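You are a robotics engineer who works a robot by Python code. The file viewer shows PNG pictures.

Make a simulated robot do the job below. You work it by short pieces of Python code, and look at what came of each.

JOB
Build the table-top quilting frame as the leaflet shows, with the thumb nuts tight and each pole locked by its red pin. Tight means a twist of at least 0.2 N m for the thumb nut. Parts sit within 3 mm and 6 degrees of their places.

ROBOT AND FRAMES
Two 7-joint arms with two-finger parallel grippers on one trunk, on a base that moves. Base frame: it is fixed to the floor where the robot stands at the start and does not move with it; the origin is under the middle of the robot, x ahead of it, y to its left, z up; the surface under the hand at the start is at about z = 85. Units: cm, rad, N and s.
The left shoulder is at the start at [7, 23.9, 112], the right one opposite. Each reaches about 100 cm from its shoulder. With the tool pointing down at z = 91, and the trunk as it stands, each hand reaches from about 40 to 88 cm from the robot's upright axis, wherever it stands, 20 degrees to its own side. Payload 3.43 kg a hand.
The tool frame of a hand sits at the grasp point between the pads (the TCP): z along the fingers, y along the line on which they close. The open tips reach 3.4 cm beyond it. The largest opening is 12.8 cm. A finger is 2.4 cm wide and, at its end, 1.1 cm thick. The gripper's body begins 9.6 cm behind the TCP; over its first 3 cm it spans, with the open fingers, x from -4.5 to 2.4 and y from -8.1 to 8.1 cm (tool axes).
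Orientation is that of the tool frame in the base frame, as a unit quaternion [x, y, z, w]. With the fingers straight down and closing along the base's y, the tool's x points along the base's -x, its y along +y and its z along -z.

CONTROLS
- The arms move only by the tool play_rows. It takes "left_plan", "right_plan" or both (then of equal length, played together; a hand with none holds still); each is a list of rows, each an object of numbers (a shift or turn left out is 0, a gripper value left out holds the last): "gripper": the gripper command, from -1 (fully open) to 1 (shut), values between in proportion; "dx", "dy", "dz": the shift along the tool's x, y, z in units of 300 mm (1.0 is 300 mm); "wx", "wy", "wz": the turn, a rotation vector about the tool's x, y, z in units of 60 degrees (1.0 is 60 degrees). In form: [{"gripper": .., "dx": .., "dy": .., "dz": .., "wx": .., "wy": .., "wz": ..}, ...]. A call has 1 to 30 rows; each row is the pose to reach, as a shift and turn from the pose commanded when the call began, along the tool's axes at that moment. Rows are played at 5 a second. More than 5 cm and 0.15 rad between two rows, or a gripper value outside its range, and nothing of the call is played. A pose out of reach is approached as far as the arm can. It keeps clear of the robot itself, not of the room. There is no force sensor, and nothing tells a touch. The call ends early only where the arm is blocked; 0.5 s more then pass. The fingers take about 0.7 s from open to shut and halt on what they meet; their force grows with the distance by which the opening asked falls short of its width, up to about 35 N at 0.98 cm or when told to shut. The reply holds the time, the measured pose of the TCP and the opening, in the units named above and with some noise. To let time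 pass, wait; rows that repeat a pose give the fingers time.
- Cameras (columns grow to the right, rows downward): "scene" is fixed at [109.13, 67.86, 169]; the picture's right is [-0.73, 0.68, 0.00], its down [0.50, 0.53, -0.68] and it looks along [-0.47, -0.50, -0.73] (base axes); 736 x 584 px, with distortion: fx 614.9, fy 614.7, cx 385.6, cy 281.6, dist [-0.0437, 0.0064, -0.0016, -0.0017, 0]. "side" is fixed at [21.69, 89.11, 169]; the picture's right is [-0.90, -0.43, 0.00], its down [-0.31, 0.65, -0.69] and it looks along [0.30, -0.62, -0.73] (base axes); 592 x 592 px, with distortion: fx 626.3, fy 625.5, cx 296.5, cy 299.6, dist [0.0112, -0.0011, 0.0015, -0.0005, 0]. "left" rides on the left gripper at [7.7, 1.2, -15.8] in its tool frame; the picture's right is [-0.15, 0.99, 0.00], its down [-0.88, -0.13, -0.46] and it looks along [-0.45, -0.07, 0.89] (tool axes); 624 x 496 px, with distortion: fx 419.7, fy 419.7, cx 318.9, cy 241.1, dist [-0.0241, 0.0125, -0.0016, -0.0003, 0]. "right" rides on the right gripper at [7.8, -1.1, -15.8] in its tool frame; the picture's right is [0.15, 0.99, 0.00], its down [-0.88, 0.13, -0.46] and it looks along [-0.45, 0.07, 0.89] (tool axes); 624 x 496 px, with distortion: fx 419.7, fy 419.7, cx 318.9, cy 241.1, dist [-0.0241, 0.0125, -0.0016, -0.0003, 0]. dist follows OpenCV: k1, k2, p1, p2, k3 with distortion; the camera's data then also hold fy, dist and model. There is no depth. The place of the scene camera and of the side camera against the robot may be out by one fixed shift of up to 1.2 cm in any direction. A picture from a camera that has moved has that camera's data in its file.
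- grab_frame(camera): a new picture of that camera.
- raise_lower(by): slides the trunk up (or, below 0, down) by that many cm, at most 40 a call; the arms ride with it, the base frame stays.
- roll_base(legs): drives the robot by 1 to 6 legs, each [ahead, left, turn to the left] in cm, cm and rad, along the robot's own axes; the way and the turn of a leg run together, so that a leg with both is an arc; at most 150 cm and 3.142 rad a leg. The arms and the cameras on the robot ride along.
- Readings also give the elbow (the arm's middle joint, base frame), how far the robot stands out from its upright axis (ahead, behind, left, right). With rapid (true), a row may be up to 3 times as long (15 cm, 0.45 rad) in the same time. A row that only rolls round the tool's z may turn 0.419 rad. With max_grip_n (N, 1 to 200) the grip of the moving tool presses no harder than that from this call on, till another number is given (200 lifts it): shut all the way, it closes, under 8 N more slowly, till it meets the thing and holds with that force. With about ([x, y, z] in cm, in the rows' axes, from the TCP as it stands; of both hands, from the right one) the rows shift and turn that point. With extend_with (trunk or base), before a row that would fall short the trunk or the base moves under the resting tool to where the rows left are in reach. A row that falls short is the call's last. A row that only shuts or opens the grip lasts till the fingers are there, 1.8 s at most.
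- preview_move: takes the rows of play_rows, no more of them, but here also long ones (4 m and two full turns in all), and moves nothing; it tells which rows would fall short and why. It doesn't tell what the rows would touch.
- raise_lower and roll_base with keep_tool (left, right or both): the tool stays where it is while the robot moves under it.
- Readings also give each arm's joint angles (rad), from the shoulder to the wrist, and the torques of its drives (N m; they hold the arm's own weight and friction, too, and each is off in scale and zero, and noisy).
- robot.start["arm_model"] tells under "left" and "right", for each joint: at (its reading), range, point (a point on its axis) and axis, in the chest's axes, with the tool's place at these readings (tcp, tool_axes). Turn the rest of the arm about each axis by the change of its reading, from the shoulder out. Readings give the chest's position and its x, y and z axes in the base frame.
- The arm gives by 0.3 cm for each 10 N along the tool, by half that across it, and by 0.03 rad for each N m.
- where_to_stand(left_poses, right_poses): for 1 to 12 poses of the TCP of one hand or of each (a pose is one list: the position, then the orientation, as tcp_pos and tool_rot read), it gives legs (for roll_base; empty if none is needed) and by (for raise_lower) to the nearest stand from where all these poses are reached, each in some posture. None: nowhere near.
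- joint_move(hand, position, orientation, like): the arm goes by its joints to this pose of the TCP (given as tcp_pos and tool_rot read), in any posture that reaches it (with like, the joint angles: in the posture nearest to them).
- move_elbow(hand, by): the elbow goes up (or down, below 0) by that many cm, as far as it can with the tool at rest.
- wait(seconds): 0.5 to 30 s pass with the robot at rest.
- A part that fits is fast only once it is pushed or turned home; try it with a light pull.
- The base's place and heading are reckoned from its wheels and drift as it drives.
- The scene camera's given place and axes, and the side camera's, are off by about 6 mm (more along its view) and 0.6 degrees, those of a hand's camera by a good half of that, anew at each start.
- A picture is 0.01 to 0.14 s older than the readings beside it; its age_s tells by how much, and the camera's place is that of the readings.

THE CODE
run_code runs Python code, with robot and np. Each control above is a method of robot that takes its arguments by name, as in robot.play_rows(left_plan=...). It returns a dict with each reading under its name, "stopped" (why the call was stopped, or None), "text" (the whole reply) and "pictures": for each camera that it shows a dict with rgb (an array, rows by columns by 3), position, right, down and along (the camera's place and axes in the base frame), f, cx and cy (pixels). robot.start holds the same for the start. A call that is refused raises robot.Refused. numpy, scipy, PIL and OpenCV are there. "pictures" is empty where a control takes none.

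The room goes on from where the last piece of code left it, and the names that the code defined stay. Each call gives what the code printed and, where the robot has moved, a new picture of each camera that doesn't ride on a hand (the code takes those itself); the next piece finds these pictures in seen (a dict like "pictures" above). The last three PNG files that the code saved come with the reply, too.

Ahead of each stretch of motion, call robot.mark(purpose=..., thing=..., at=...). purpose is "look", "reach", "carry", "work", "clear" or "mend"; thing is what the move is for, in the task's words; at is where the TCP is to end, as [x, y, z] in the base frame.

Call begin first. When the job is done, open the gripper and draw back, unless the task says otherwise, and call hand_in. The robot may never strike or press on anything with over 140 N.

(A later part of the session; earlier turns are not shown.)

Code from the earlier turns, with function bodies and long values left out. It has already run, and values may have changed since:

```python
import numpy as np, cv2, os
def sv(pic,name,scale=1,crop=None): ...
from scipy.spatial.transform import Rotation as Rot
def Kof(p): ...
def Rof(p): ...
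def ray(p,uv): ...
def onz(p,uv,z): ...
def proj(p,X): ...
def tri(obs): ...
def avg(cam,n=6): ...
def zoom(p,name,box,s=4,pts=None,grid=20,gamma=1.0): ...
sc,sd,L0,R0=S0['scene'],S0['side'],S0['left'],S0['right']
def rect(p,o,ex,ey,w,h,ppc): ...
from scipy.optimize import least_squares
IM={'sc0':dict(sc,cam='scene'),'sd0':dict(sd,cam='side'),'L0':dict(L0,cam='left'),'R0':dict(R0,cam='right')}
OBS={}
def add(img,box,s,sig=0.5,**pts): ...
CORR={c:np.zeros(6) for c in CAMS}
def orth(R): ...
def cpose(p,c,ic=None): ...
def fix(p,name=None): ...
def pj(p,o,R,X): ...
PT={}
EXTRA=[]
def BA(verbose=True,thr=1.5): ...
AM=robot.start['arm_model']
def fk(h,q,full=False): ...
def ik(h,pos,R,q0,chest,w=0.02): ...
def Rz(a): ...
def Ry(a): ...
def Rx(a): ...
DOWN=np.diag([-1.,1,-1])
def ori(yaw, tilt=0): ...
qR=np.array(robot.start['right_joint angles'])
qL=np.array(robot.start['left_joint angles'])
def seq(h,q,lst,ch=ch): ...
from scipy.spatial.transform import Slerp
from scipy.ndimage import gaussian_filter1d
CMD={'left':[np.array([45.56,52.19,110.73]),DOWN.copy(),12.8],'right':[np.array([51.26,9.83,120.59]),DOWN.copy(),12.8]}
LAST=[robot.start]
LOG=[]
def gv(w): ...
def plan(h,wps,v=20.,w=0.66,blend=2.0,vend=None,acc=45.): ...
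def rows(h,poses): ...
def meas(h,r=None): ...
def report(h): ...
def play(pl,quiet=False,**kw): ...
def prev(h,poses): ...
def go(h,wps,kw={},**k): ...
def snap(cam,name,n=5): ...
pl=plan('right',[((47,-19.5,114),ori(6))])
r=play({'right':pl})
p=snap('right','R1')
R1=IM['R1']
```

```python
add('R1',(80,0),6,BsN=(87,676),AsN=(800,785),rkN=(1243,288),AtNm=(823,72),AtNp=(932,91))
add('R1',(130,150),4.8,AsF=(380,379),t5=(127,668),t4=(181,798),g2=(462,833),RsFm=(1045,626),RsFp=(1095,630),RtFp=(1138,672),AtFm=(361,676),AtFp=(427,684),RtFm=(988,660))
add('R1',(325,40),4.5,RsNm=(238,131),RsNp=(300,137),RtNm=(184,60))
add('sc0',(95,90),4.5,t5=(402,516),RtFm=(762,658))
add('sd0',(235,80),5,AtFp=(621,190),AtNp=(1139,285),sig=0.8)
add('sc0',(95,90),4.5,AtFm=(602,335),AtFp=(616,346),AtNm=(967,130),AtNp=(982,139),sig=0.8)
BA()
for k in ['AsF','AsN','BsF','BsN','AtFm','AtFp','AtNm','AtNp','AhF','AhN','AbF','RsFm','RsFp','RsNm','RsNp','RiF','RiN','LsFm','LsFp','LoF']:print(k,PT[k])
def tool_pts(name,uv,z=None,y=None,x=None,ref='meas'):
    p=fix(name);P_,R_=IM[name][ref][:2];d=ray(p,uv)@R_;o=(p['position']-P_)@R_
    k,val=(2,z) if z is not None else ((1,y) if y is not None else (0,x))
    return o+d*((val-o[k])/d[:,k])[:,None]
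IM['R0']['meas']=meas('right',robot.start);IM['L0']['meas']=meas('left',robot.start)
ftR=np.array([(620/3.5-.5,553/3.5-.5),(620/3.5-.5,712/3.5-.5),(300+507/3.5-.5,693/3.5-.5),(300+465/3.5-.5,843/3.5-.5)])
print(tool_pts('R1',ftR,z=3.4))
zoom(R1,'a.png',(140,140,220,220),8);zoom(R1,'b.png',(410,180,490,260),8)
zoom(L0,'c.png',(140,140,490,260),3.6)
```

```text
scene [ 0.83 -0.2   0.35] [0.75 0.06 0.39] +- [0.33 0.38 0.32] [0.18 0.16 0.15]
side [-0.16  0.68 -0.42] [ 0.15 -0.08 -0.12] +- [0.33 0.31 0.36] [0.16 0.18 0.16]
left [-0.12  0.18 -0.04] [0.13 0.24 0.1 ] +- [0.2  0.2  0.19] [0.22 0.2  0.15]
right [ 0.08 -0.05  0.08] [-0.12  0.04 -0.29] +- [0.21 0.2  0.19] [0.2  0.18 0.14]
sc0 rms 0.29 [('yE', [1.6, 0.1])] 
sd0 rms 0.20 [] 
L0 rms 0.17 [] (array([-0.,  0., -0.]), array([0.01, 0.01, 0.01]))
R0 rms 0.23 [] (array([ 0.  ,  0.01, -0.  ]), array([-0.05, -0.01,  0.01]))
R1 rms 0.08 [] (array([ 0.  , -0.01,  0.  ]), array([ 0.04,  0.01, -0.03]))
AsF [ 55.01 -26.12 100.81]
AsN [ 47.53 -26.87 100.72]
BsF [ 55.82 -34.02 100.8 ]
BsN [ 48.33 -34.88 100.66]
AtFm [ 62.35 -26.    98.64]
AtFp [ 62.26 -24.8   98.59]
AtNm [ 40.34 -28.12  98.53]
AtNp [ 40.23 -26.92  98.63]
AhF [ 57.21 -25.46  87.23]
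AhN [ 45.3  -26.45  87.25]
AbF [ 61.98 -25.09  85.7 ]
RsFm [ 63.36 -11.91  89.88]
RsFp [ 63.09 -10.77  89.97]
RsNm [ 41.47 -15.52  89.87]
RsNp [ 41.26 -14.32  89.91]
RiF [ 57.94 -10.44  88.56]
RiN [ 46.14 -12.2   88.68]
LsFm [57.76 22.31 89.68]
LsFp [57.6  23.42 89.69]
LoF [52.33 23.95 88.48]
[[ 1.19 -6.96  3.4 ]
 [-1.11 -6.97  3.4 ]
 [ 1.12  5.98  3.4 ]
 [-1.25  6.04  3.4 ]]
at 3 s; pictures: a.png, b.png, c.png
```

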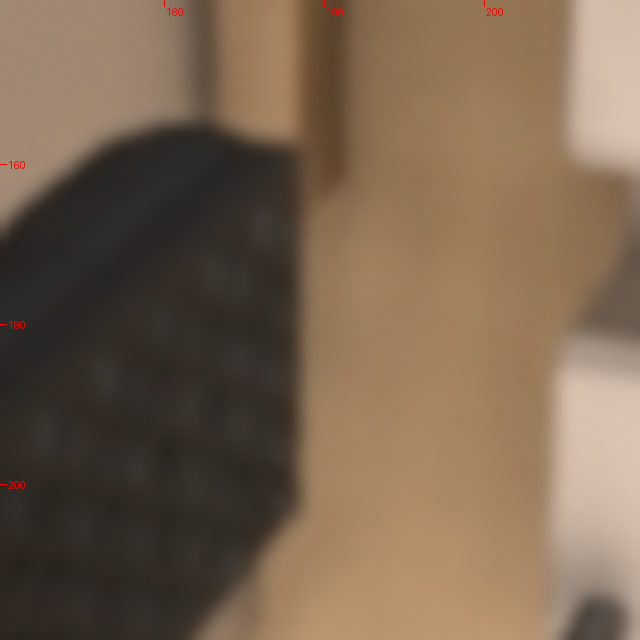

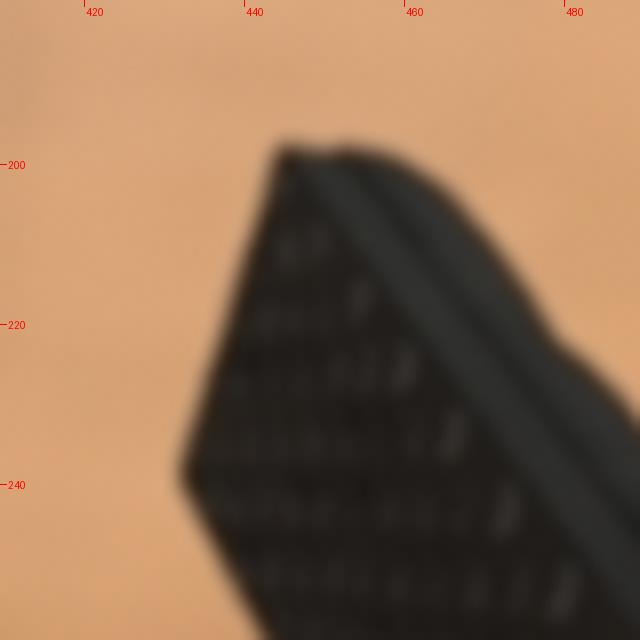

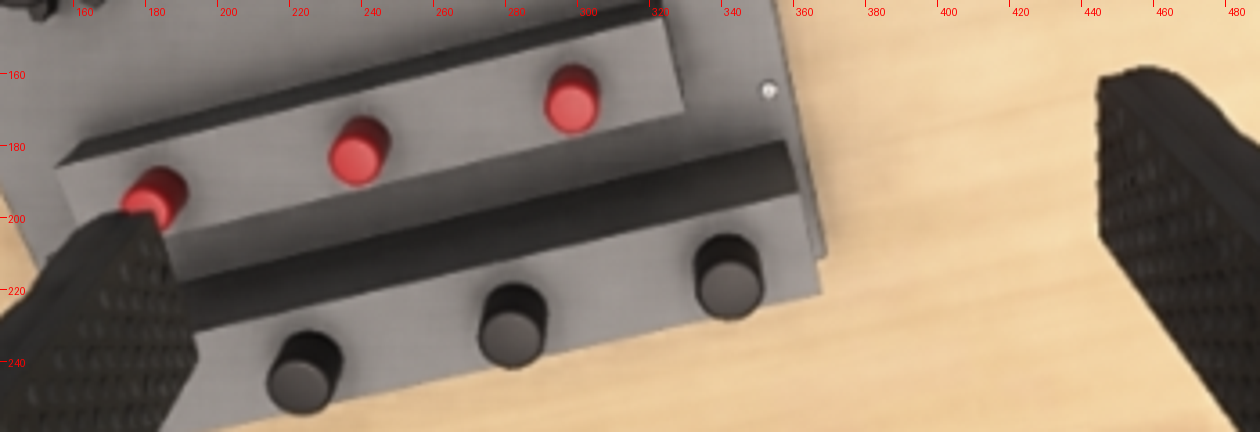

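```python
def nominal(h):
    ps=[];Rs=[]
    for n,p in IM.items():
        if p['cam']==h and 'meas' in p:
            P_,R_=p['meas'];ps.append((p['position']-P_)@R_);Rs.append(Rof(p)@R_)
    R=orth(np.mean(Rs,0));p=[q for q in IM.values() if q['cam']==h][0]
    return dict(p,position=np.mean(ps,0),right=R[0],down=R[1],along=R[2]),np.std(ps,0)
NOM={h:nominal(h)[0] for h in CMD}
FING={'right':[(12.8,np.array([(176.7,157.7),(176.7,202.7),(443.7,197.2),(431.9,238.9)]))],
      'left':[(12.8,np.array([(140+152/3.6-.5,140+212/3.6-.5),(140+199/3.6-.5,140+356/3.6-.5),(140+1100/3.6-.5,140+77/3.6-.5),(140+1099/3.6-.5,140+236/3.6-.5)]))]}
def corners(w,hw=1.18,zt=3.4): return np.array([(hw,-w/2,zt),(-hw,-w/2,zt),(hw,w/2,zt),(-hw,w/2,zt)])
def fing_res(C,X):
    o=[]
    for h in FING:
        oo,R=cpose(NOM[h],C[h])
        for w,uv in FING[h]:
            e=pj(NOM[h],oo,R,corners(w))-uv
            o.append(np.nan_to_num(e/0.7).ravel())
    return np.concatenate(o)
EXTRA[:]=[fing_res]
BA();print(fing_res(CORR,PT)*.7)
def show(*ks):
    for k in ks:print(k,PT[k])
show('AsF','AsN','BsF','BsN','AtFm','AtFp','AtNm','AtNp','AhF','AhN','AbF','RsFm','RsFp','RsNm','RsNp','RiF','RiN','LsFm','LsFp','LoF','trNm','trFp','trNp','rkF','rkN')
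def toolcam(h):
    o,R=cpose(NOM[h],CORR[h]);return dict(NOM[h],position=o,right=R[0],down=R[1],along=R[2])
for h in CMD:print(h,toolcam(h)['position'])
```

```text
scene [1.25 0.01 0.45] [0.72 0.02 0.33] +- [0.27 0.33 0.16] [0.17 0.14 0.12]
side [-0.2   0.94 -0.39] [ 0.11 -0.15 -0.14] +- [0.29 0.26 0.22] [0.13 0.17 0.13]
left [0.15 0.03 0.03] [0.08 0.36 0.04] +- [0.07 0.08 0.05] [0.2  0.17 0.1 ]
right [0.58 0.01 0.29] [-0.12  0.09 -0.36] +- [0.06 0.06 0.05] [0.17 0.15 0.09]
sc0 rms 0.29 [('yE', [1.7, 0.1])] 
sd0 rms 0.19 [] 
L0 rms 0.17 [] (array([ 0.,  0., -0.]), array([0.01, 0.01, 0.02]))
R0 rms 0.24 [] (array([-0.  ,  0.  , -0.01]), array([-0.02, -0.03,  0.02]))
R1 rms 0.07 [] (array([ 0.  , -0.  ,  0.01]), array([ 0.02,  0.01, -0.03]))
[ 0.18 -0.64  0.25  1.17  0.62 -0.85 -0.81  0.41  0.15 -1.07  0.42  1.32 -0.62 -0.95  0.15  0.75]
AsF [ 55.04 -25.56 100.7 ]
AsN [ 47.58 -26.32 100.6 ]
BsF [ 55.86 -33.43 100.68]
BsN [ 48.38 -34.32 100.53]
AtFm [ 62.36 -25.43  98.54]
AtFp [ 62.27 -24.23  98.49]
AtNm [ 40.4  -27.58  98.41]
AtNp [ 40.28 -26.38  98.51]
AhF [ 57.25 -24.86  87.17]
AhN [ 45.36 -25.88  87.18]
AbF [ 62.   -24.48  85.66]
RsFm [ 63.34 -11.37  89.81]
RsFp [ 63.08 -10.23  89.9 ]
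RsNm [ 41.51 -15.    89.78]
RsNp [ 41.3  -13.8   89.83]
RiF [57.96 -9.87 88.52]
RiN [ 46.19 -11.65  88.63]
LsFm [57.74 22.78 89.65]
LsFp [57.57 23.88 89.66]
LoF [52.32 24.4  88.45]
trNm [35.1  31.4  85.18]
trFp [56.05 56.42 85.11]
trNp [32.81 54.11 85.03]
rkF [ 85.72 -18.97  85.37]
rkN [ 42.12 -23.4   85.21]
left [  7.6    1.23 -15.93]
right [  7.53  -0.69 -15.63]
at 3 s; pictures: none, as the robot has not moved
```

```python
gA=np.array([51.32,-25.92,95.0]);RA=ori(5.6)
go('right',[(gA+[0,0,12],RA,4.6),(gA,RA,4.0,14)],blend=1.5)
p=snap('right','R2');zoom(p,'a.png',(150,0,470,350),3.2,pts=proj(fix('R2'),[PT[k] for k in['AsN','AtNm','AtNp','AsF']]))
print(nominal('right')[1],(p['position']-p['meas'][0])@p['meas'][1],(p['position']-p['cmd'][0])@p['cmd'][1])
```

```text
right t 5.9 cmd [ 51.32 -25.92  95.  ] meas-cmd [-0.19 -0.14 -0.07] rot err deg [0.22 0.13 0.36] w 4.0 q [ 1.76  0.92 -1.62  2.1  -1.43  1.59 -2.06] tau [20.9  -2.43  9.59 -2.18  0.   -0.14 -0.04] elbow [34.87, -56.02, 117.74] chest [0.42, 0.06, 112.31]
[0.02 0.07 0.03] [  7.63  -1.14 -15.94] [  7.8   -1.38 -15.88]
at 6 s; pictures: scene, side, a.png
```

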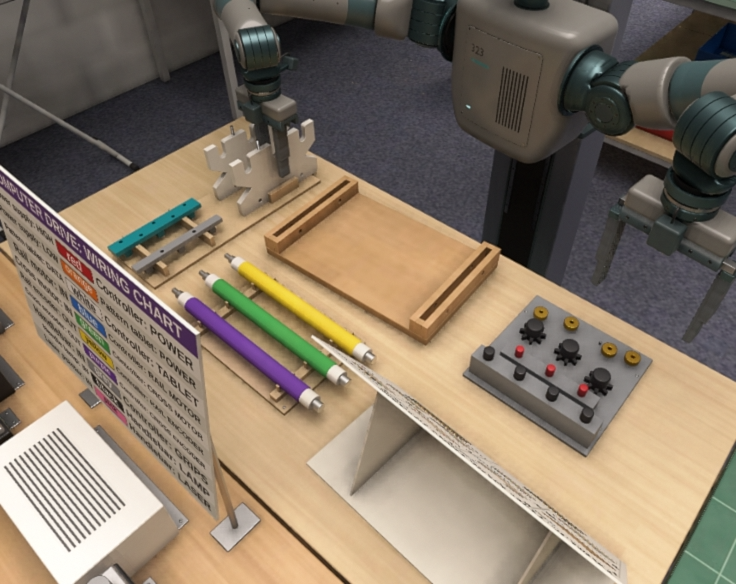

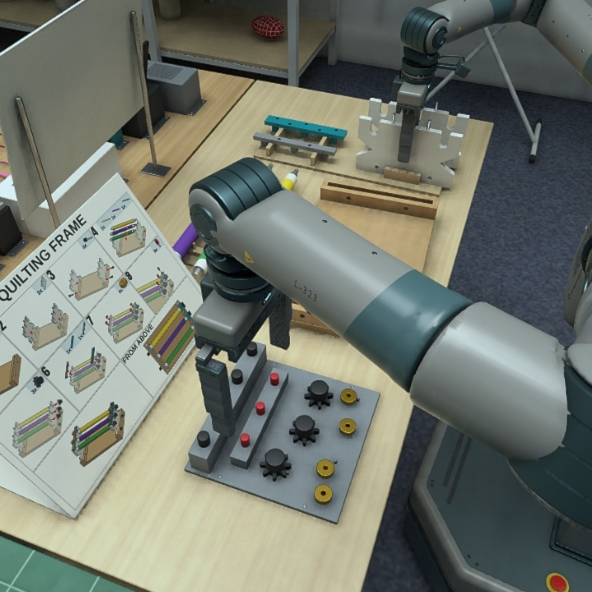

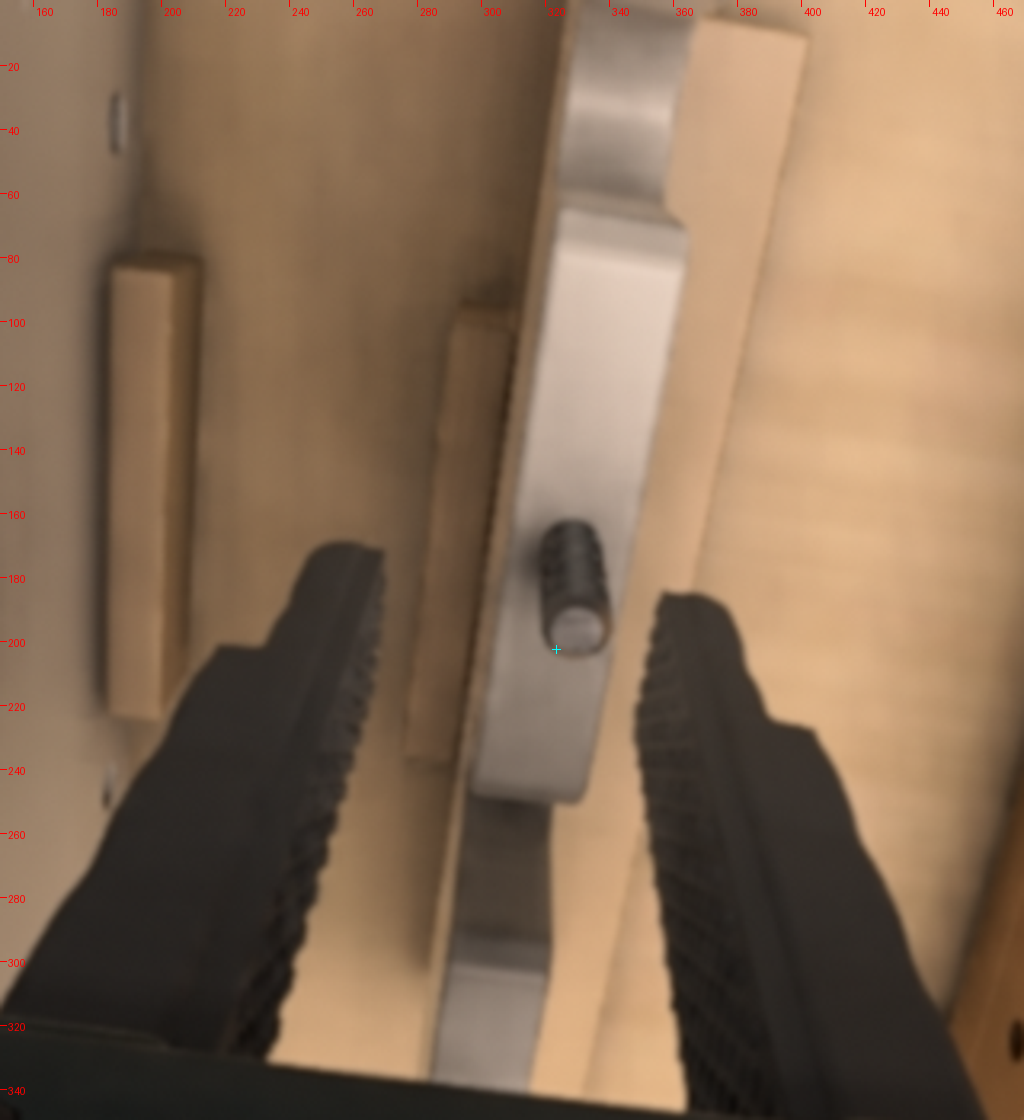

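```python
pl_=snap('left','L2',2)
for r in [robot.start]+[l[1] for l in LOG]: print(r['left_tcp_pos'],r['left_tool_rot'],r['chest position'],r['left_joint angles'])
print(L0['position'],pl_['position'],np.round(Rof(L0),4).tolist(),np.round(Rof(pl_),4).tolist())
d=cv2.phaseCorrelate(cv2.cvtColor(L0['rgb'],cv2.COLOR_RGB2GRAY)[:150,60:380].astype(np.float32),cv2.cvtColor(pl_['rgb'],cv2.COLOR_RGB2GRAY)[:150,60:380].astype(np.float32));print(d, proj(pl_,PT['k2'])-proj(L0,PT['k2']))
def fkw(h,r):
    p,R=fk(h,r[h+'_joint angles']);C=orth(np.array(r['chest axes']).T);return C@p+r['chest position'],C@R
for r in [robot.start]+[l[1] for l in LOG]:
    for h in CMD:
        p,R=fkw(h,r);m=meas(h,r);print(h,p-m[0],np.degrees(Rot.from_matrix(R@m[1].T).as_rotvec()))
sv(IM['R2'],'a.png',2)
```

```text
[45.56, 52.19, 110.73] [-0.001, 1.0, 0.0, 0.0] [0.33, 0.32, 111.94] [-0.113, 2.075, 0.278, 1.829, 2.089, -1.571, 0.36]
[45.55, 52.15, 110.76] [-0.001, 1.0, -0.001, -0.001] [0.3, 0.05, 112.05] [-0.115, 2.073, 0.276, 1.826, 2.089, -1.571, 0.356]
[45.49, 52.13, 110.83] [-0.001, 1.0, -0.001, -0.001] [0.42, 0.06, 112.31] [-0.117, 2.07, 0.274, 1.831, 2.084, -1.567, 0.36]
[ 37.9   53.26 126.67] [ 37.92  53.21 126.69] [[0.1453, 0.9894, -0.0001], [0.8803, -0.1292, 0.4566], [0.4517, -0.0664, -0.8897]] [[0.1453, 0.9894, -0.001], [0.8807, -0.1288, 0.4558], [0.4508, -0.0671, -0.8901]]
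((0.9844098235288357, 0.13085011242267797), 0.9894342227776846) [0.98 0.03]
left [-0.48 -0.26  0.36] [ 0.06 -0.22 -0.09]
right [-0.34 -0.29  0.11] [ 0.14 -0.08 -0.04]
left [-0.48 -0.37  0.39] [ 0.12 -0.22 -0.1 ]
right [-0.39 -0.33  0.15] [ 0.22 -0.13 -0.26]
left [-0.3  -0.34  0.28] [ 0.21 -0.18 -0.04]
right [-0.12 -0.29  0.29] [ 0.12 -0.35 -0.27]
at 6 s; pictures: a.png
```

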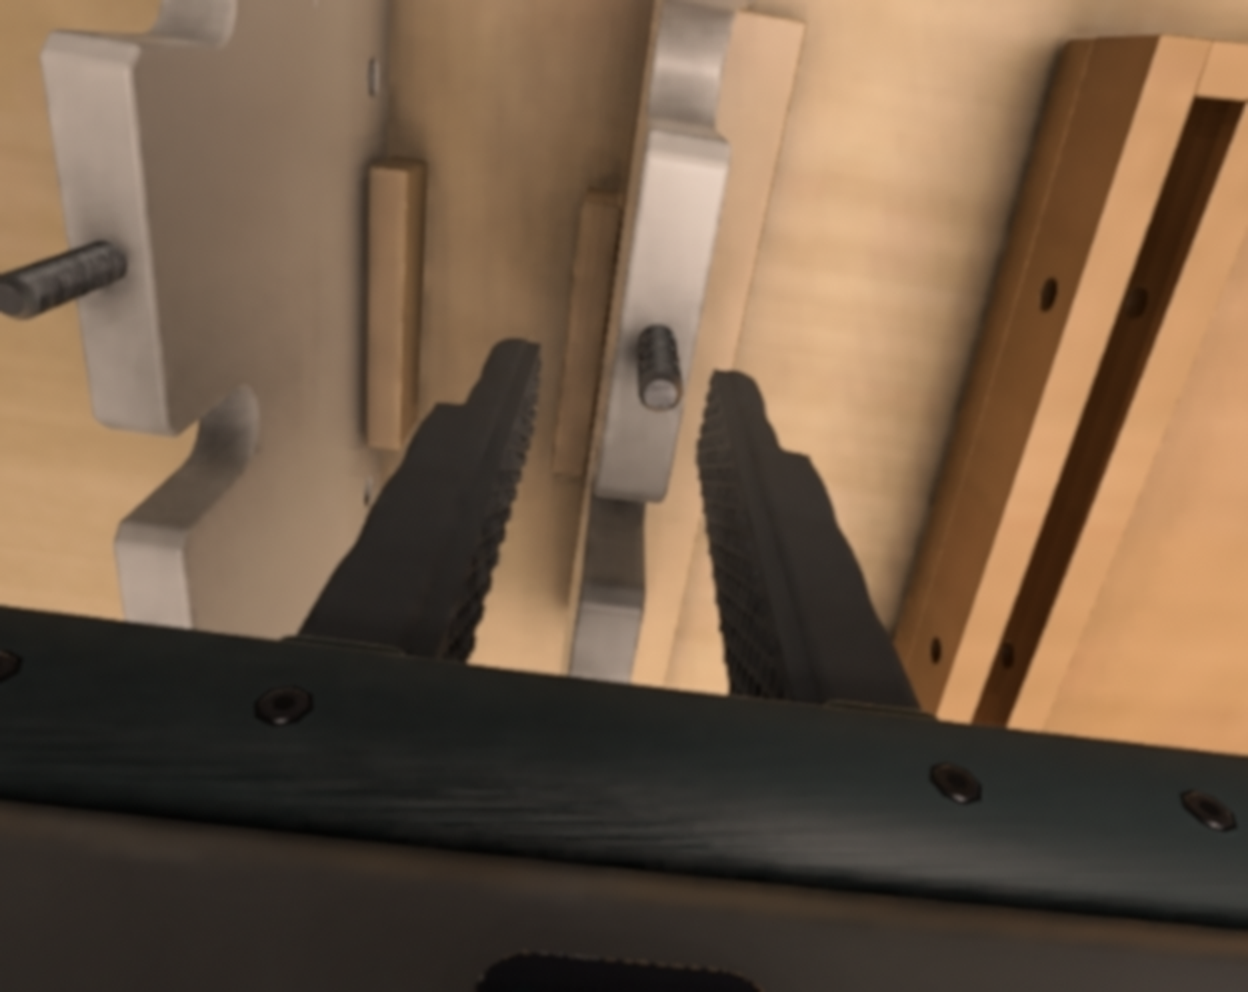

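```python
add('R2',(150,0),3.2,AsN=(576,629),rkN=(807,39))
add('R2',(0,0),2,BsN=(13,295),RsNm=(1195,98),RsNp=(1246,101),RtNm=(1160,36),RoN=(1048,293),RoF=(936,650),sig=.6)
FING['right'].append((4.0,np.array([(150+385/3.2-.5,549/3.2-.5),(np.nan,np.nan),(150+661/3.2-.5,591/3.2-.5),(150+636/3.2-.5,712/3.2-.5)])))
NOM={h:nominal(h)[0] for h in CMD}
ISIG=np.array([.025]*3+[.0006]*3)
def corners(w,hw=1.15,zt=3.4): return np.array([(hw,-w/2,zt),(-hw,-w/2,zt),(hw,w/2,zt),(-hw,w/2,zt)])
BA();print(fing_res(CORR,PT)*.7)
show('AsF','AsN','BsF','BsN','AtFm','AtFp','AtNm','AtNp','AhF','AhN','AbF','RsFm','RsFp','RsNm','RsNp','RiF','RiN','LsFm','LsFp','LoF','trNm','trFp','trNp','rkF','rkN')
def tcp_of(p):   # tool pose implied by a hand picture's given camera pose
    n=NOM[p['cam']];R=orth(Rof(p)).T@orth(Rof(n));return p['position']-R@n['position'],R
for n in ['R0','R1','R2']:
    t=tcp_of(IM[n]);print(n,t[0],IM[n].get('cmd',[0])[0])
t=tcp_of(IM['R2'])
for k in ['AsN','AsF','AtNm','AtNp','AtFm','AtFp']:print(k,(PT[k]-t[0])@t[1])
```

```text
scene [1.06 0.05 0.56] [0.76 0.17 0.17] +- [0.24 0.3  0.12] [0.14 0.12 0.1 ]
side [-0.33  0.66 -0.33] [-0.06 -0.03 -0.23] +- [0.25 0.23 0.21] [0.11 0.13 0.12]
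left [ 0.14  0.08 -0.01] [0.25 0.37 0.07] +- [0.06 0.07 0.05] [0.18 0.15 0.09]
right [0.47 0.14 0.35] [ 0.17  0.25 -0.24] +- [0.04 0.04 0.05] [0.1  0.09 0.07]
sc0 rms 0.30 [('yE', [1.7, 0.1])] 
sd0 rms 0.19 [] 
L0 rms 0.18 [] (array([ 0.,  0., -0.]), array([0.01, 0.  , 0.01]))
R0 rms 0.25 [] (array([-0.01,  0.01, -0.  ]), array([-0.01, -0.02, -0.  ]))
R1 rms 0.18 [] (array([ 0.02, -0.02,  0.  ]), array([0.03, 0.02, 0.01]))
R2 rms 0.15 [] (array([-0.02,  0.02,  0.  ]), array([-0.01, -0.  , -0.01]))
[ 0.18 -0.55  0.24  0.26  0.79 -1.31 -0.2  -0.94  1.66 -0.29  0.    0.   -0.82 -1.29 -1.66  4.28  0.25 -0.44  0.19  0.95 -0.61 -0.5   0.2   0.08]
AsF [ 54.98 -25.55 100.6 ]
AsN [ 47.5  -26.27 100.57]
BsF [ 55.78 -33.41 100.56]
BsN [ 48.31 -34.33 100.39]
AtFm [ 62.28 -25.42  98.42]
AtFp [ 62.19 -24.22  98.37]
AtNm [ 40.34 -27.56  98.36]
AtNp [ 40.22 -26.36  98.46]
AhF [ 57.12 -24.79  87.07]
AhN [ 45.24 -25.83  87.11]
AbF [ 61.85 -24.41  85.53]
RsFm [ 63.23 -11.34  89.7 ]
RsFp [ 62.97 -10.21  89.8 ]
RsNm [ 41.42 -14.94  89.77]
RsNp [ 41.19 -13.76  89.78]
RiF [57.83 -9.81 88.44]
RiN [ 46.07 -11.6   88.59]
LsFm [57.62 22.8  89.65]
LsFp [57.46 23.91 89.67]
LoF [52.2  24.43 88.48]
trNm [34.99 31.44 85.28]
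trFp [55.92 56.43 85.19]
trNp [32.71 54.14 85.2 ]
rkF [ 85.57 -18.94  85.17]
rkN [ 41.96 -23.34  85.18]
R0 [ 51.24   9.78 120.55] 0
R1 [ 46.96 -19.46 114.05] [ 47.  -19.5 114. ]
R2 [ 51.11 -26.    94.98] [ 51.32 -25.92  95.  ]
AsN [ 3.62  0.11 -5.59]
AsF [-3.89  0.07 -5.63]
AtNm [10.88 -0.44 -3.38]
AtNp [10.87  0.77 -3.47]
AtFm [-11.17  -0.55  -3.45]
AtFp [-11.2    0.65  -3.4 ]
at 6 s; pictures: none, as the robot has not moved
```

```python
FING['right'].pop()
def grip(h,w,n=None,quiet=False):
    p,R,_=CMD[h];kw={} if n is None else dict(max_grip_n=n)
    return play({h:[(p,R,w)]},quiet=quiet,**kw)
def true(h):
    p=robot.grab_frame(camera=h)['pictures'][h];p['cam']=h;return tcp_of(p)
def err(h):
    t=true(h);e=(t[0]-CMD[h][0],np.degrees(Rot.from_matrix(t[1]@CMD[h][1].T).as_rotvec()));print(h,'true-cmd',*e);return e
grip('right',0);err('right')
p=snap('right','R3',3)
YAW=9.35;ux=Rz(YAW)@[1,0,0];uy=Rz(YAW)@[0,1,0];uz=np.array([0,0,1.])
cL=np.array([46.64,21.55,89.7]);cR=np.array([52.2,-12.56,89.75])
robot.mark(purpose='carry',thing='side plate',at=[46.6,21.5,96.5])
st=cL-7*uy-3.5*ux;st[2]=103.5
go('right',[(gA+[0,0,9.5],RA,0,12),(st,ori(YAW))],blend=1.5);err('right')
p=snap('right','R4');sv(p,'a.png',2);sv(IM['R3'],'b.png',1)
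p=snap('left','L4');sv(p,'c.png',1.5)
```

```text
right t 6.5 cmd [ 51.32 -25.92  95.  ] meas-cmd [-0.17 -0.16 -0.04] rot err deg [0.22 0.13 0.36] w 1.17 q [ 1.76  0.92 -1.62  2.1  -1.43  1.59 -2.06] tau [21.54 -2.29  9.06 -1.57 -0.21 -0.2   0.04] elbow [35.12, -56.22, 117.55] chest [0.41, 0.06, 112.31]
right true-cmd [-0.19 -0.1   0.  ] [0.13 0.08 0.28]
right t 10.4 cmd [ 44.32  14.07 103.5 ] meas-cmd [-0.04 -0.09  0.11] rot err deg [-0.24  0.1  -0.17] w 1.18 q [ 1.94 -0.02 -1.54  1.73 -1.21  1.54 -1.55] tau [24.65  5.09 10.73 -4.97 -0.04 -0.15  0.05] elbow [46.96, -19.95, 127.39] chest [0.39, 0.24, 112.04]
right true-cmd [-0.03 -0.11  0.04] [-0.14  0.29  0.  ]
at 10 s; pictures: scene, side, a.png, b.png, c.png
```

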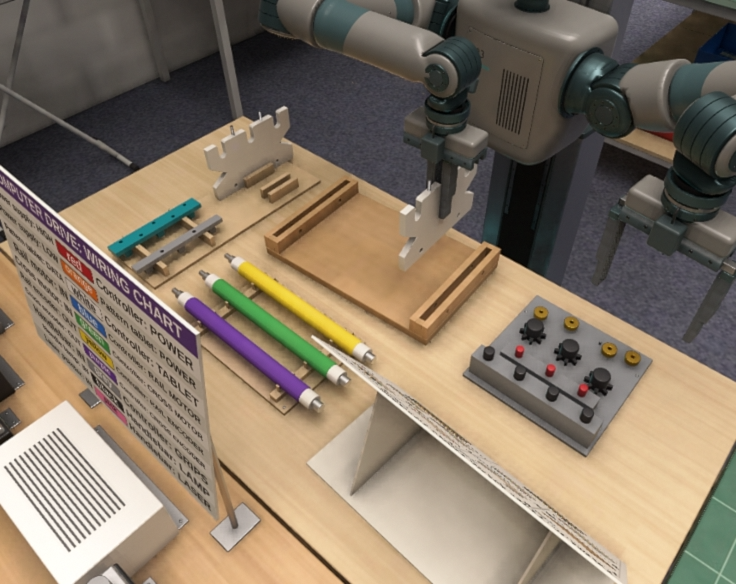

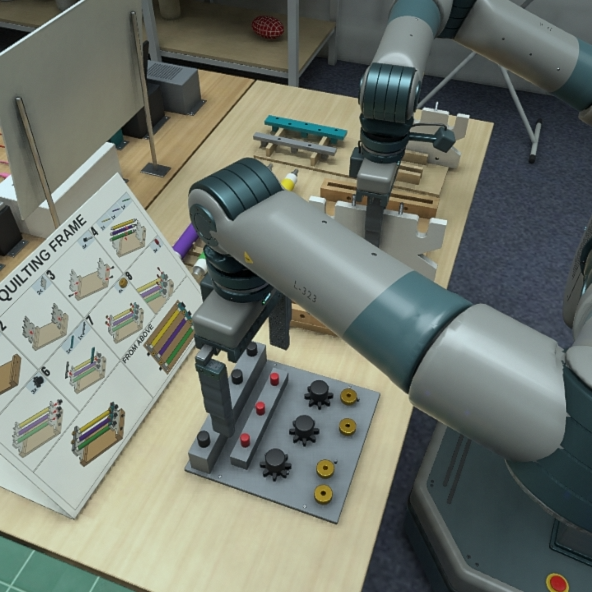

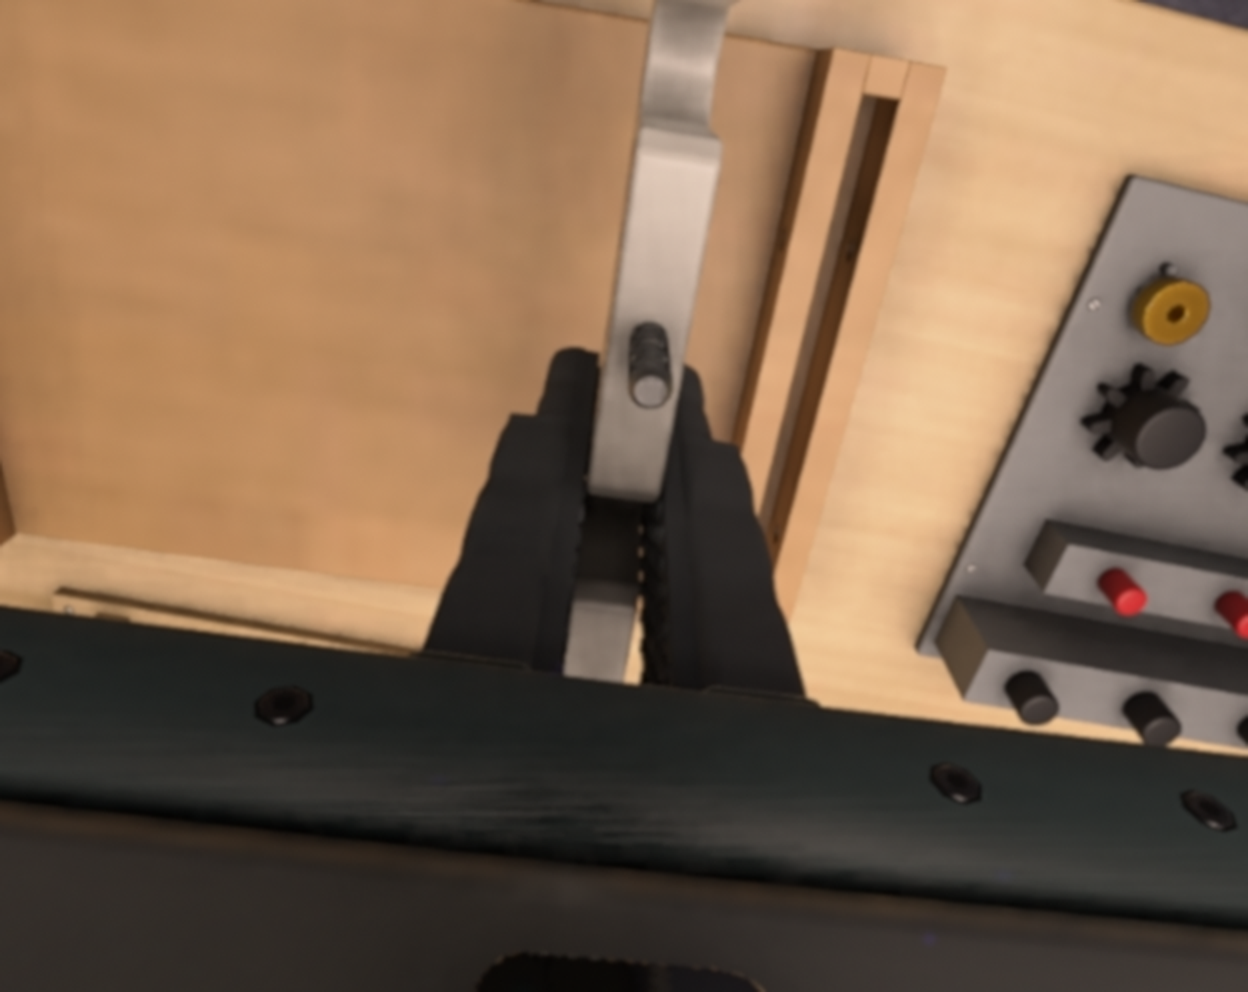

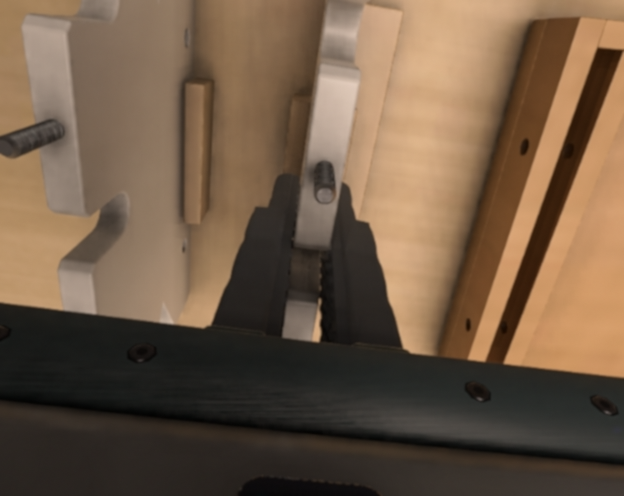

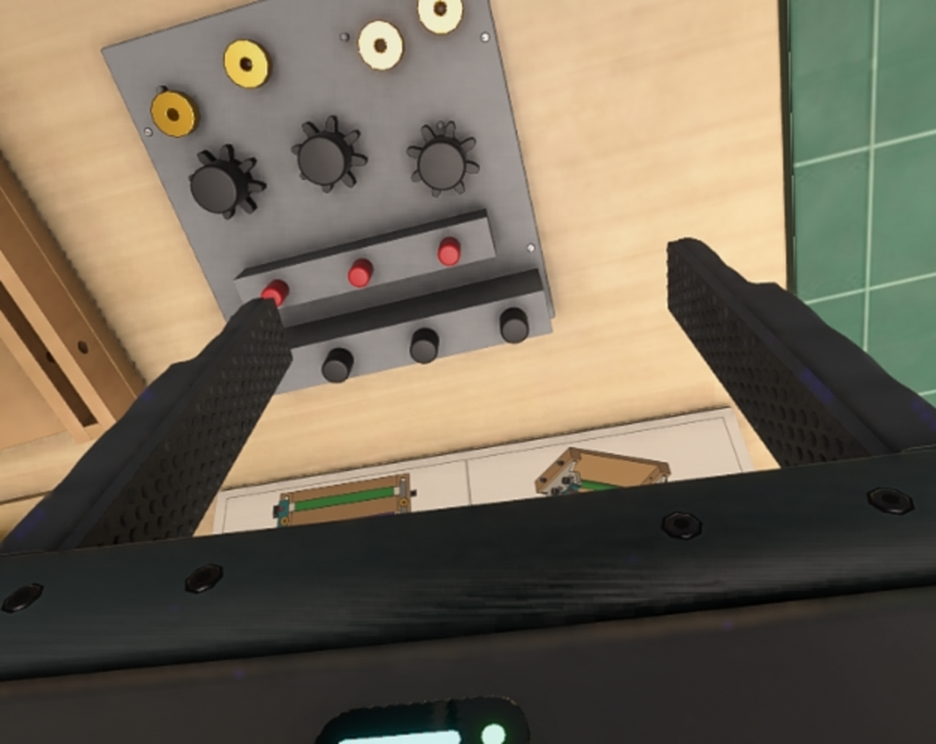

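```python
R4=IM['R4'];snap('scene','sc4');snap('side','sd4')
zoom(R4,'a.png',(380,10,624,190),5)
zoom(R4,'b.png',(440,240,624,385),6)
zoom(IM['sc4'],'c.png',(385,155,515,350),6)
```

```text
at 10 s; pictures: a.png, b.png, c.png
```

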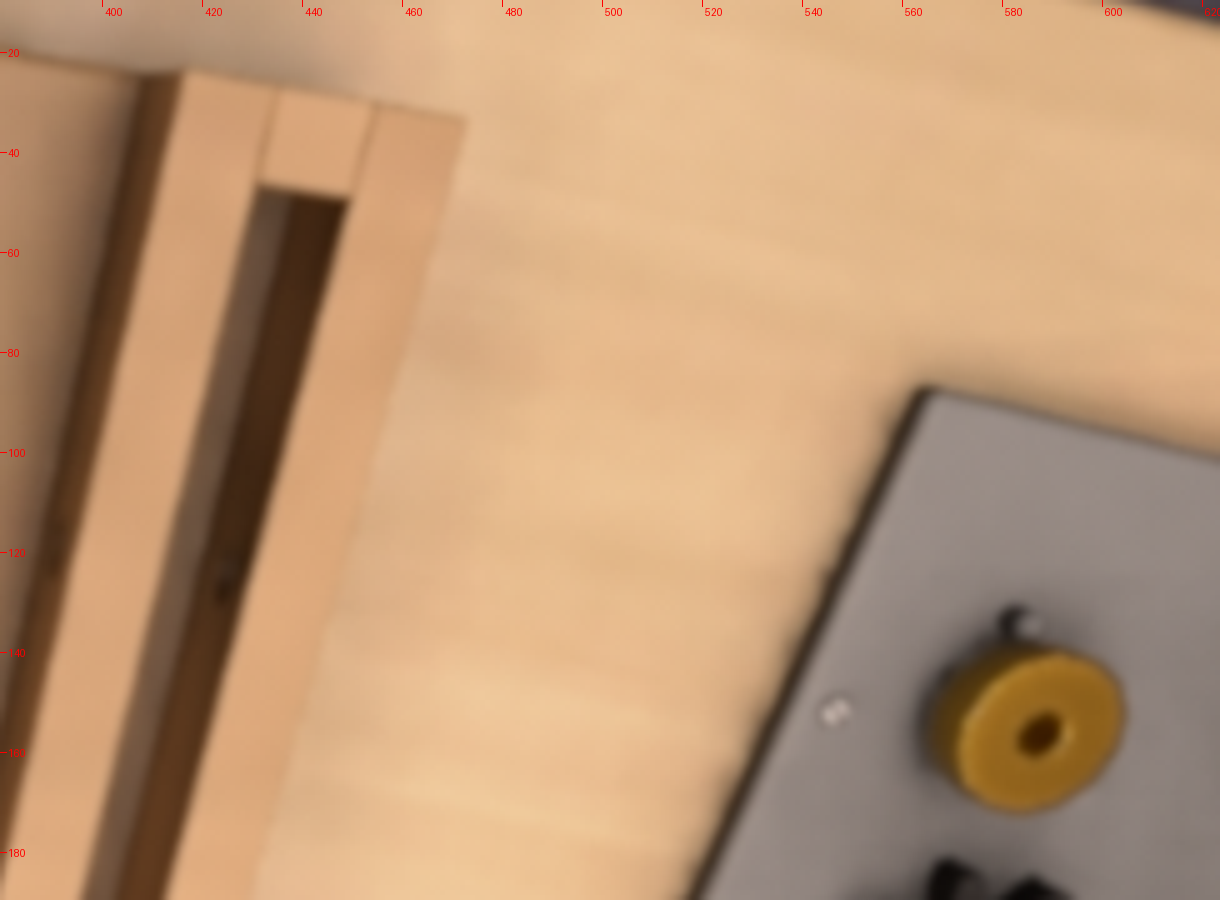

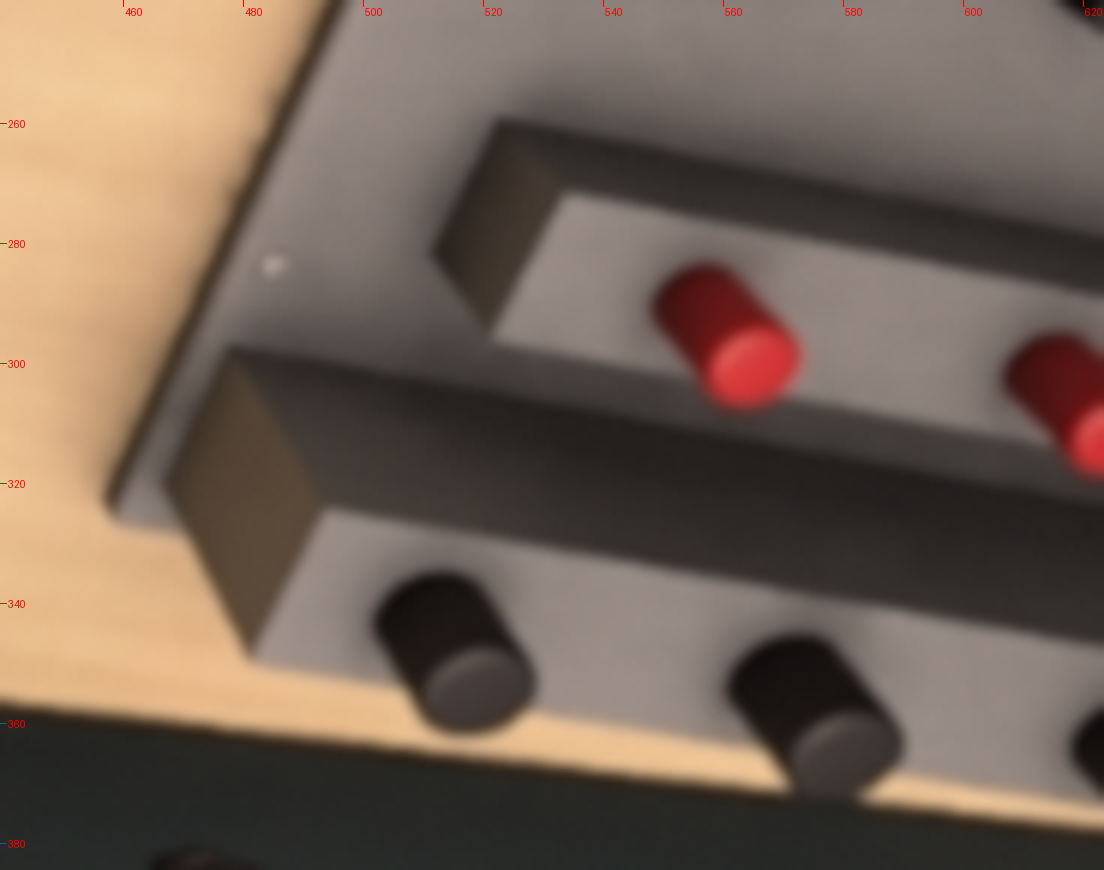

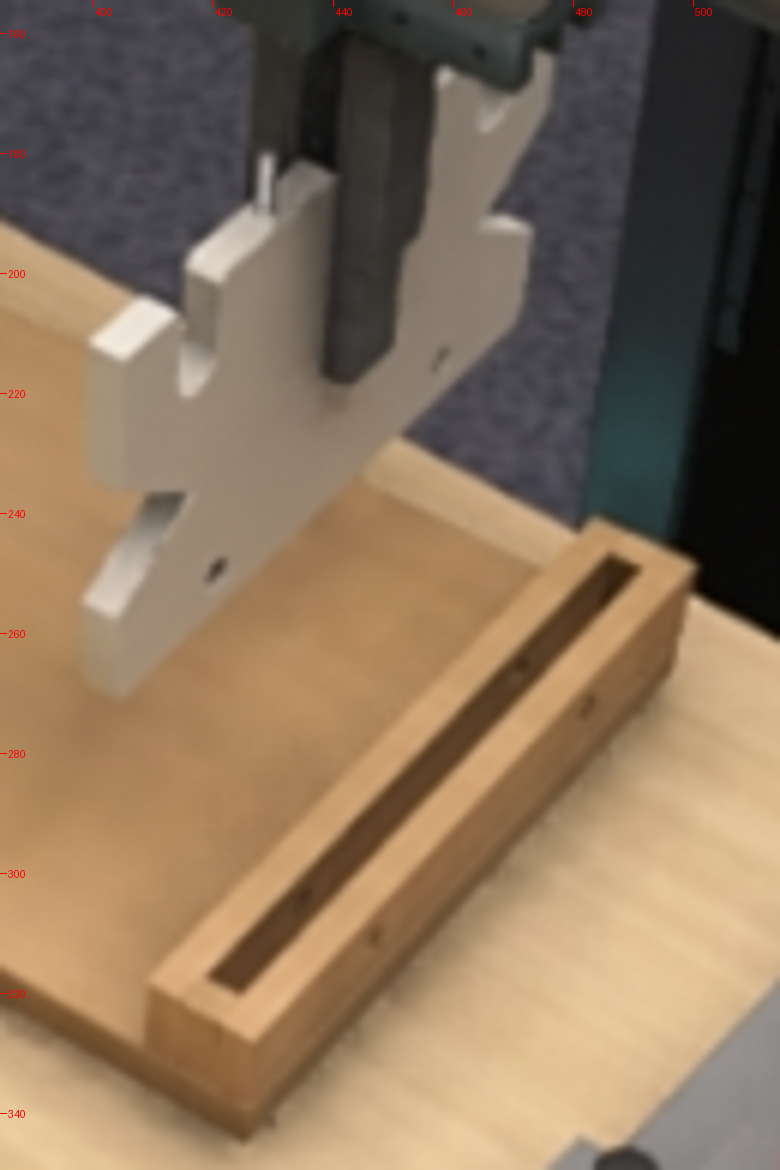

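```python
add('R4',(380,10),5,LsNm=(255,183),LsNp=(350,199),LtNm=(185,70),LtNp=(467,119),scNm=(835,712),n1=(1041,734),trNm=(930,391))
add('R4',(440,240),6,scFm=(273,266),r1=(754,367),p1=(481,691),p2=(847,757))
add('sc0',(385,155),6,LtNm=(594,517),LtNp=(699,567),sig=.6)
BA()
show('RsFm','RsFp','RsNm','RsNp','LsFm','LsFp','LsNm','LsNp','LtNm','LtNp','LtFm','LtFp','LoF')
from scipy.ndimage import map_coordinates
def lin(p,wts=(.3,.55,.15)): return ((p['rgb']/255.)**2.2)@np.array(wts)
def edge(p,A,B,sign=0,n=20,r=3.5,wts=(.3,.55,.15),img=None):
    """sub-pixel edge points near the projection of segment AB; sign: +1 brighter to the normal's side"""
    G=lin(p,wts) if img is None else img
    X=np.linspace(A,B,n);uv=proj(p,X) if len(A)==3 else X
    t=np.gradient(uv,axis=0);t/=np.linalg.norm(t,axis=1)[:,None];nr=np.c_[-t[:,1],t[:,0]]
    s=np.arange(-r-1,r+1.01,.1);out=[]
    for c,tt,nn in zip(uv,t,nr):
        pr=np.mean([map_coordinates(G,[(c[1]+k*tt[1])+s*nn[1],(c[0]+k*tt[0])+s*nn[0]],order=3,mode='nearest') for k in(-1,0,1)],0)
        g=gaussian_filter1d(pr,4,order=1);g=np.abs(g) if sign==0 else g*sign
        i=10+np.argmax(g[10:-10]);out.append(c+s[i]*nn)
    return np.array(out)
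def Bf(x,y,z=0,c=None): 
    c=cL if c is None else c
    return c+x*ux+y*uy+z*uz
def toB(X,c=None):
    c=cL if c is None else c
    return (np.array(X)-c)@np.array([ux,uy,uz]).T
def lat(name,c,y,x0,x1,z=0,**k):
    p=fix(name);e=edge(p,Bf(x0,y,z,c),Bf(x1,y,z,c),**k);b=toB(onz(p,e,c[2]+z),c);f=np.polyfit(b[:,0],b[:,1],1)
    print(name,'y at x=0: %.3f slope %.2f deg rms %.3f'%(f[1],np.degrees(f[0]),np.std(b[:,1]-np.polyval(f,b[:,0]))));return f
def lon(name,c,x,y0,y1,z=0,**k):
    p=fix(name);e=edge(p,Bf(x,y0,z,c),Bf(x,y1,z,c),n=5,**k);b=toB(onz(p,e,c[2]+z),c);print(name,'x %.3f +- %.3f'%(b[:,0].mean(),b[:,0].std()));return b[:,0].mean()
for nm,x0,x1 in [('R4',-10.5,3),('R0',-5,10),('sc0',-10,10),('L0',2.5,9.5)]:
    lat(nm,cL,-.63,x0,x1,r=2.5);lat(nm,cL,.63,x0,x1,r=2.5)
lon('R4',cL,-11.1,-.3,.3);lon('sc0',cL,-11.1,-.3,.3);lon('sc0',cL,11.1,-.3,.3);lon('R0',cL,11.1,-.3,.3);lon('L0',cL,11.1,-.3,.3)
print('right slot')
for nm,x0,x1 in [('R1',-10.5,10.5),('R2',-10,3),('R0',-8,6),('sc0',-10,10),('sd0',-10,10)]:
    lat(nm,cR,-.63,x0,x1,r=2.5 if nm[0]=='R' else 1.5);lat(nm,cR,.63,x0,x1,r=2.5 if nm[0]=='R' else 1.5)
lon('R1',cR,-11.1,-.3,.3);lon('R2',cR,-11.1,-.3,.3);lon('R1',cR,11.1,-.3,.3)
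```

```text
scene [1.18 0.03 0.62] [0.76 0.14 0.13] +- [0.23 0.29 0.12] [0.14 0.11 0.09]
side [-0.3   0.62 -0.31] [-0.09 -0.02 -0.27] +- [0.25 0.22 0.2 ] [0.11 0.13 0.11]
left [ 0.15  0.13 -0.02] [0.39 0.33 0.05] +- [0.06 0.06 0.05] [0.16 0.15 0.09]
right [0.48 0.13 0.35] [ 0.23  0.27 -0.26] +- [0.04 0.04 0.05] [0.09 0.09 0.07]
sc0 rms 0.31 [('yE', [1.7, 0.1])] 
sd0 rms 0.18 [] 
L0 rms 0.20 [] (array([ 0.  , -0.  , -0.01]), array([0.01, 0.  , 0.01]))
R0 rms 0.28 [] (array([-0.  ,  0.01, -0.01]), array([-0.02, -0.01,  0.  ]))
R1 rms 0.17 [] (array([ 0.02, -0.02,  0.01]), array([0.02, 0.02, 0.01]))
R2 rms 0.15 [] (array([-0.02,  0.01,  0.  ]), array([-0.01, -0.  , -0.01]))
R4 rms 0.15 [] (array([-0.01,  0.  ,  0.01]), array([-0.  , -0.01,  0.  ]))
RsFm [ 63.18 -11.34  89.68]
RsFp [ 62.92 -10.2   89.78]
RsNm [ 41.38 -14.94  89.76]
RsNp [ 41.15 -13.76  89.77]
LsFm [57.56 22.82 89.66]
LsFp [57.39 23.92 89.68]
LsNm [35.74 19.18 89.65]
LsNp [35.55 20.38 89.74]
LtNm [34.84 17.78 89.7 ]
LtNp [34.22 21.45 89.59]
LtFm [58.83 21.75 89.6 ]
LtFp [58.24 25.38 89.68]
LoF [52.14 24.44 88.49]
R4 y at x=0: -0.616 slope -0.08 deg rms 0.004
R4 y at x=0: 0.687 slope -0.10 deg rms 0.004
R0 y at x=0: -0.624 slope -0.12 deg rms 0.009
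R0 y at x=0: 0.687 slope -0.14 deg rms 0.009
sc0 y at x=0: -0.578 slope 0.13 deg rms 0.007
sc0 y at x=0: 0.734 slope 0.09 deg rms 0.008
L0 y at x=0: -0.570 slope 0.00 deg rms 0.004
L0 y at x=0: 0.713 slope 0.06 deg rms 0.005
R4 x -11.165 +- 0.002
sc0 x -11.169 +- 0.013
sc0 x 11.033 +- 0.016
R0 x 11.039 +- 0.000
L0 x 11.006 +- 0.006
right slot
R1 y at x=0: -0.651 slope -0.11 deg rms 0.006
R1 y at x=0: 0.654 slope -0.14 deg rms 0.006
R2 y at x=0: -0.685 slope -0.22 deg rms 0.003
R2 y at x=0: 0.608 slope -0.25 deg rms 0.003
R0 y at x=0: -0.679 slope -0.23 deg rms 0.027
R0 y at x=0: 0.614 slope -0.21 deg rms 0.029
sc0 y at x=0: -0.605 slope 0.17 deg rms 0.010
sc0 y at x=0: 0.716 slope 0.12 deg rms 0.014
sd0 y at x=0: -0.594 slope 0.12 deg rms 0.038
sd0 y at x=0: 0.718 slope 0.08 deg rms 0.028
R1 x -11.121 +- 0.004
R2 x -11.127 +- 0.003
R1 x 11.066 +- 0.006
at 10 s; pictures: none, as the robot has not moved
```

```python
def incam(name):  # the picture with its camera in the tool frame
    return dict(toolcam(IM[name]['cam']),rgb=IM[name]['rgb'])
def plate_inhand(name,zt):
    p=incam(name)
    for y in(-.6,.6):
        e=np.r_[edge(p,(6.2,y,zt),(4.6,y,zt),r=5,n=10),edge(p,(2.6,y,zt),(1.3,y,zt),r=5,n=8),edge(p,(-1.5,y,zt),(-2.3,y,zt),r=5,n=5)]
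        b=onz(p,e,zt);f=np.polyfit(b[:,0],b[:,1],1);print(name,'y0 %.3f slope %.2f rms %.3f'%(f[1],np.degrees(f[0]),np.std(b[:,1]-np.polyval(f,b[:,0]))),b[[0,9,10,17,18,22],1].round(3).tolist())
for n in['R2','R3','R4']:plate_inhand(n,-3.43)
zoom(IM['R2'],'a.png',(280,40,380,345),3.5,pts=proj(incam('R2'),[(x,y,-3.43) for x in(6.3,1,-1.2) for y in(-.6,.6)]))
zoom(IM['R4'],'b.png',(280,40,380,345),3.5,pts=proj(incam('R4'),[(x,y,-3.43) for x in(6.3,1,-1.2) for y in(-.6,.6)]))
def shift(a,b,box):
    f=lambda n:cv2.cvtColor(IM[n]['rgb'],cv2.COLOR_RGB2GRAY).astype(np.float32)
    A=f(a)[box[1]:box[3],box[0]:box[2]];m=14;B=f(b)[box[1]-m:box[3]+m,box[0]-m:box[2]+m]
    k=8;A=cv2.resize(A,None,fx=k,fy=k,interpolation=cv2.INTER_CUBIC);B=cv2.resize(B,None,fx=k,fy=k,interpolation=cv2.INTER_CUBIC)
    s=cv2.matchTemplate(B,A,cv2.TM_CCOEFF_NORMED);_,v,_,l=cv2.minMaxLoc(s);return np.array(l)/k-m,round(v,3)
print(shift('R2','R4',(316,158,342,208)),shift('R3','R4',(312,158,338,208)),shift('R2','R4',(328,50,356,95)))
```

```text
R2 y0 -0.541 slope 0.09 rms 0.067 [-0.464, -0.594, -0.603, -0.619, -0.487, -0.498]
R2 y0 0.719 slope -0.20 rms 0.017 [0.7, 0.682, 0.739, 0.722, 0.715, 0.707]
R3 y0 -0.546 slope -0.03 rms 0.014 [-0.551, -0.536, -0.566, -0.551, -0.54, -0.531]
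R3 y0 0.657 slope -1.12 rms 0.035 [0.561, 0.6, 0.584, 0.57, 0.672, 0.784]
R4 y0 -0.550 slope 0.07 rms 0.014 [-0.543, -0.531, -0.55, -0.561, -0.543, -0.538]
R4 y0 0.638 slope -0.88 rms 0.036 [0.578, 0.568, 0.584, 0.57, 0.679, 0.585]
(array([-4.5 , -1.62]), 0.944) (array([0.38, 0.12]), 0.972) (array([-3.38, -1.12]), 0.995)
at 10 s; pictures: a.png, b.png
```

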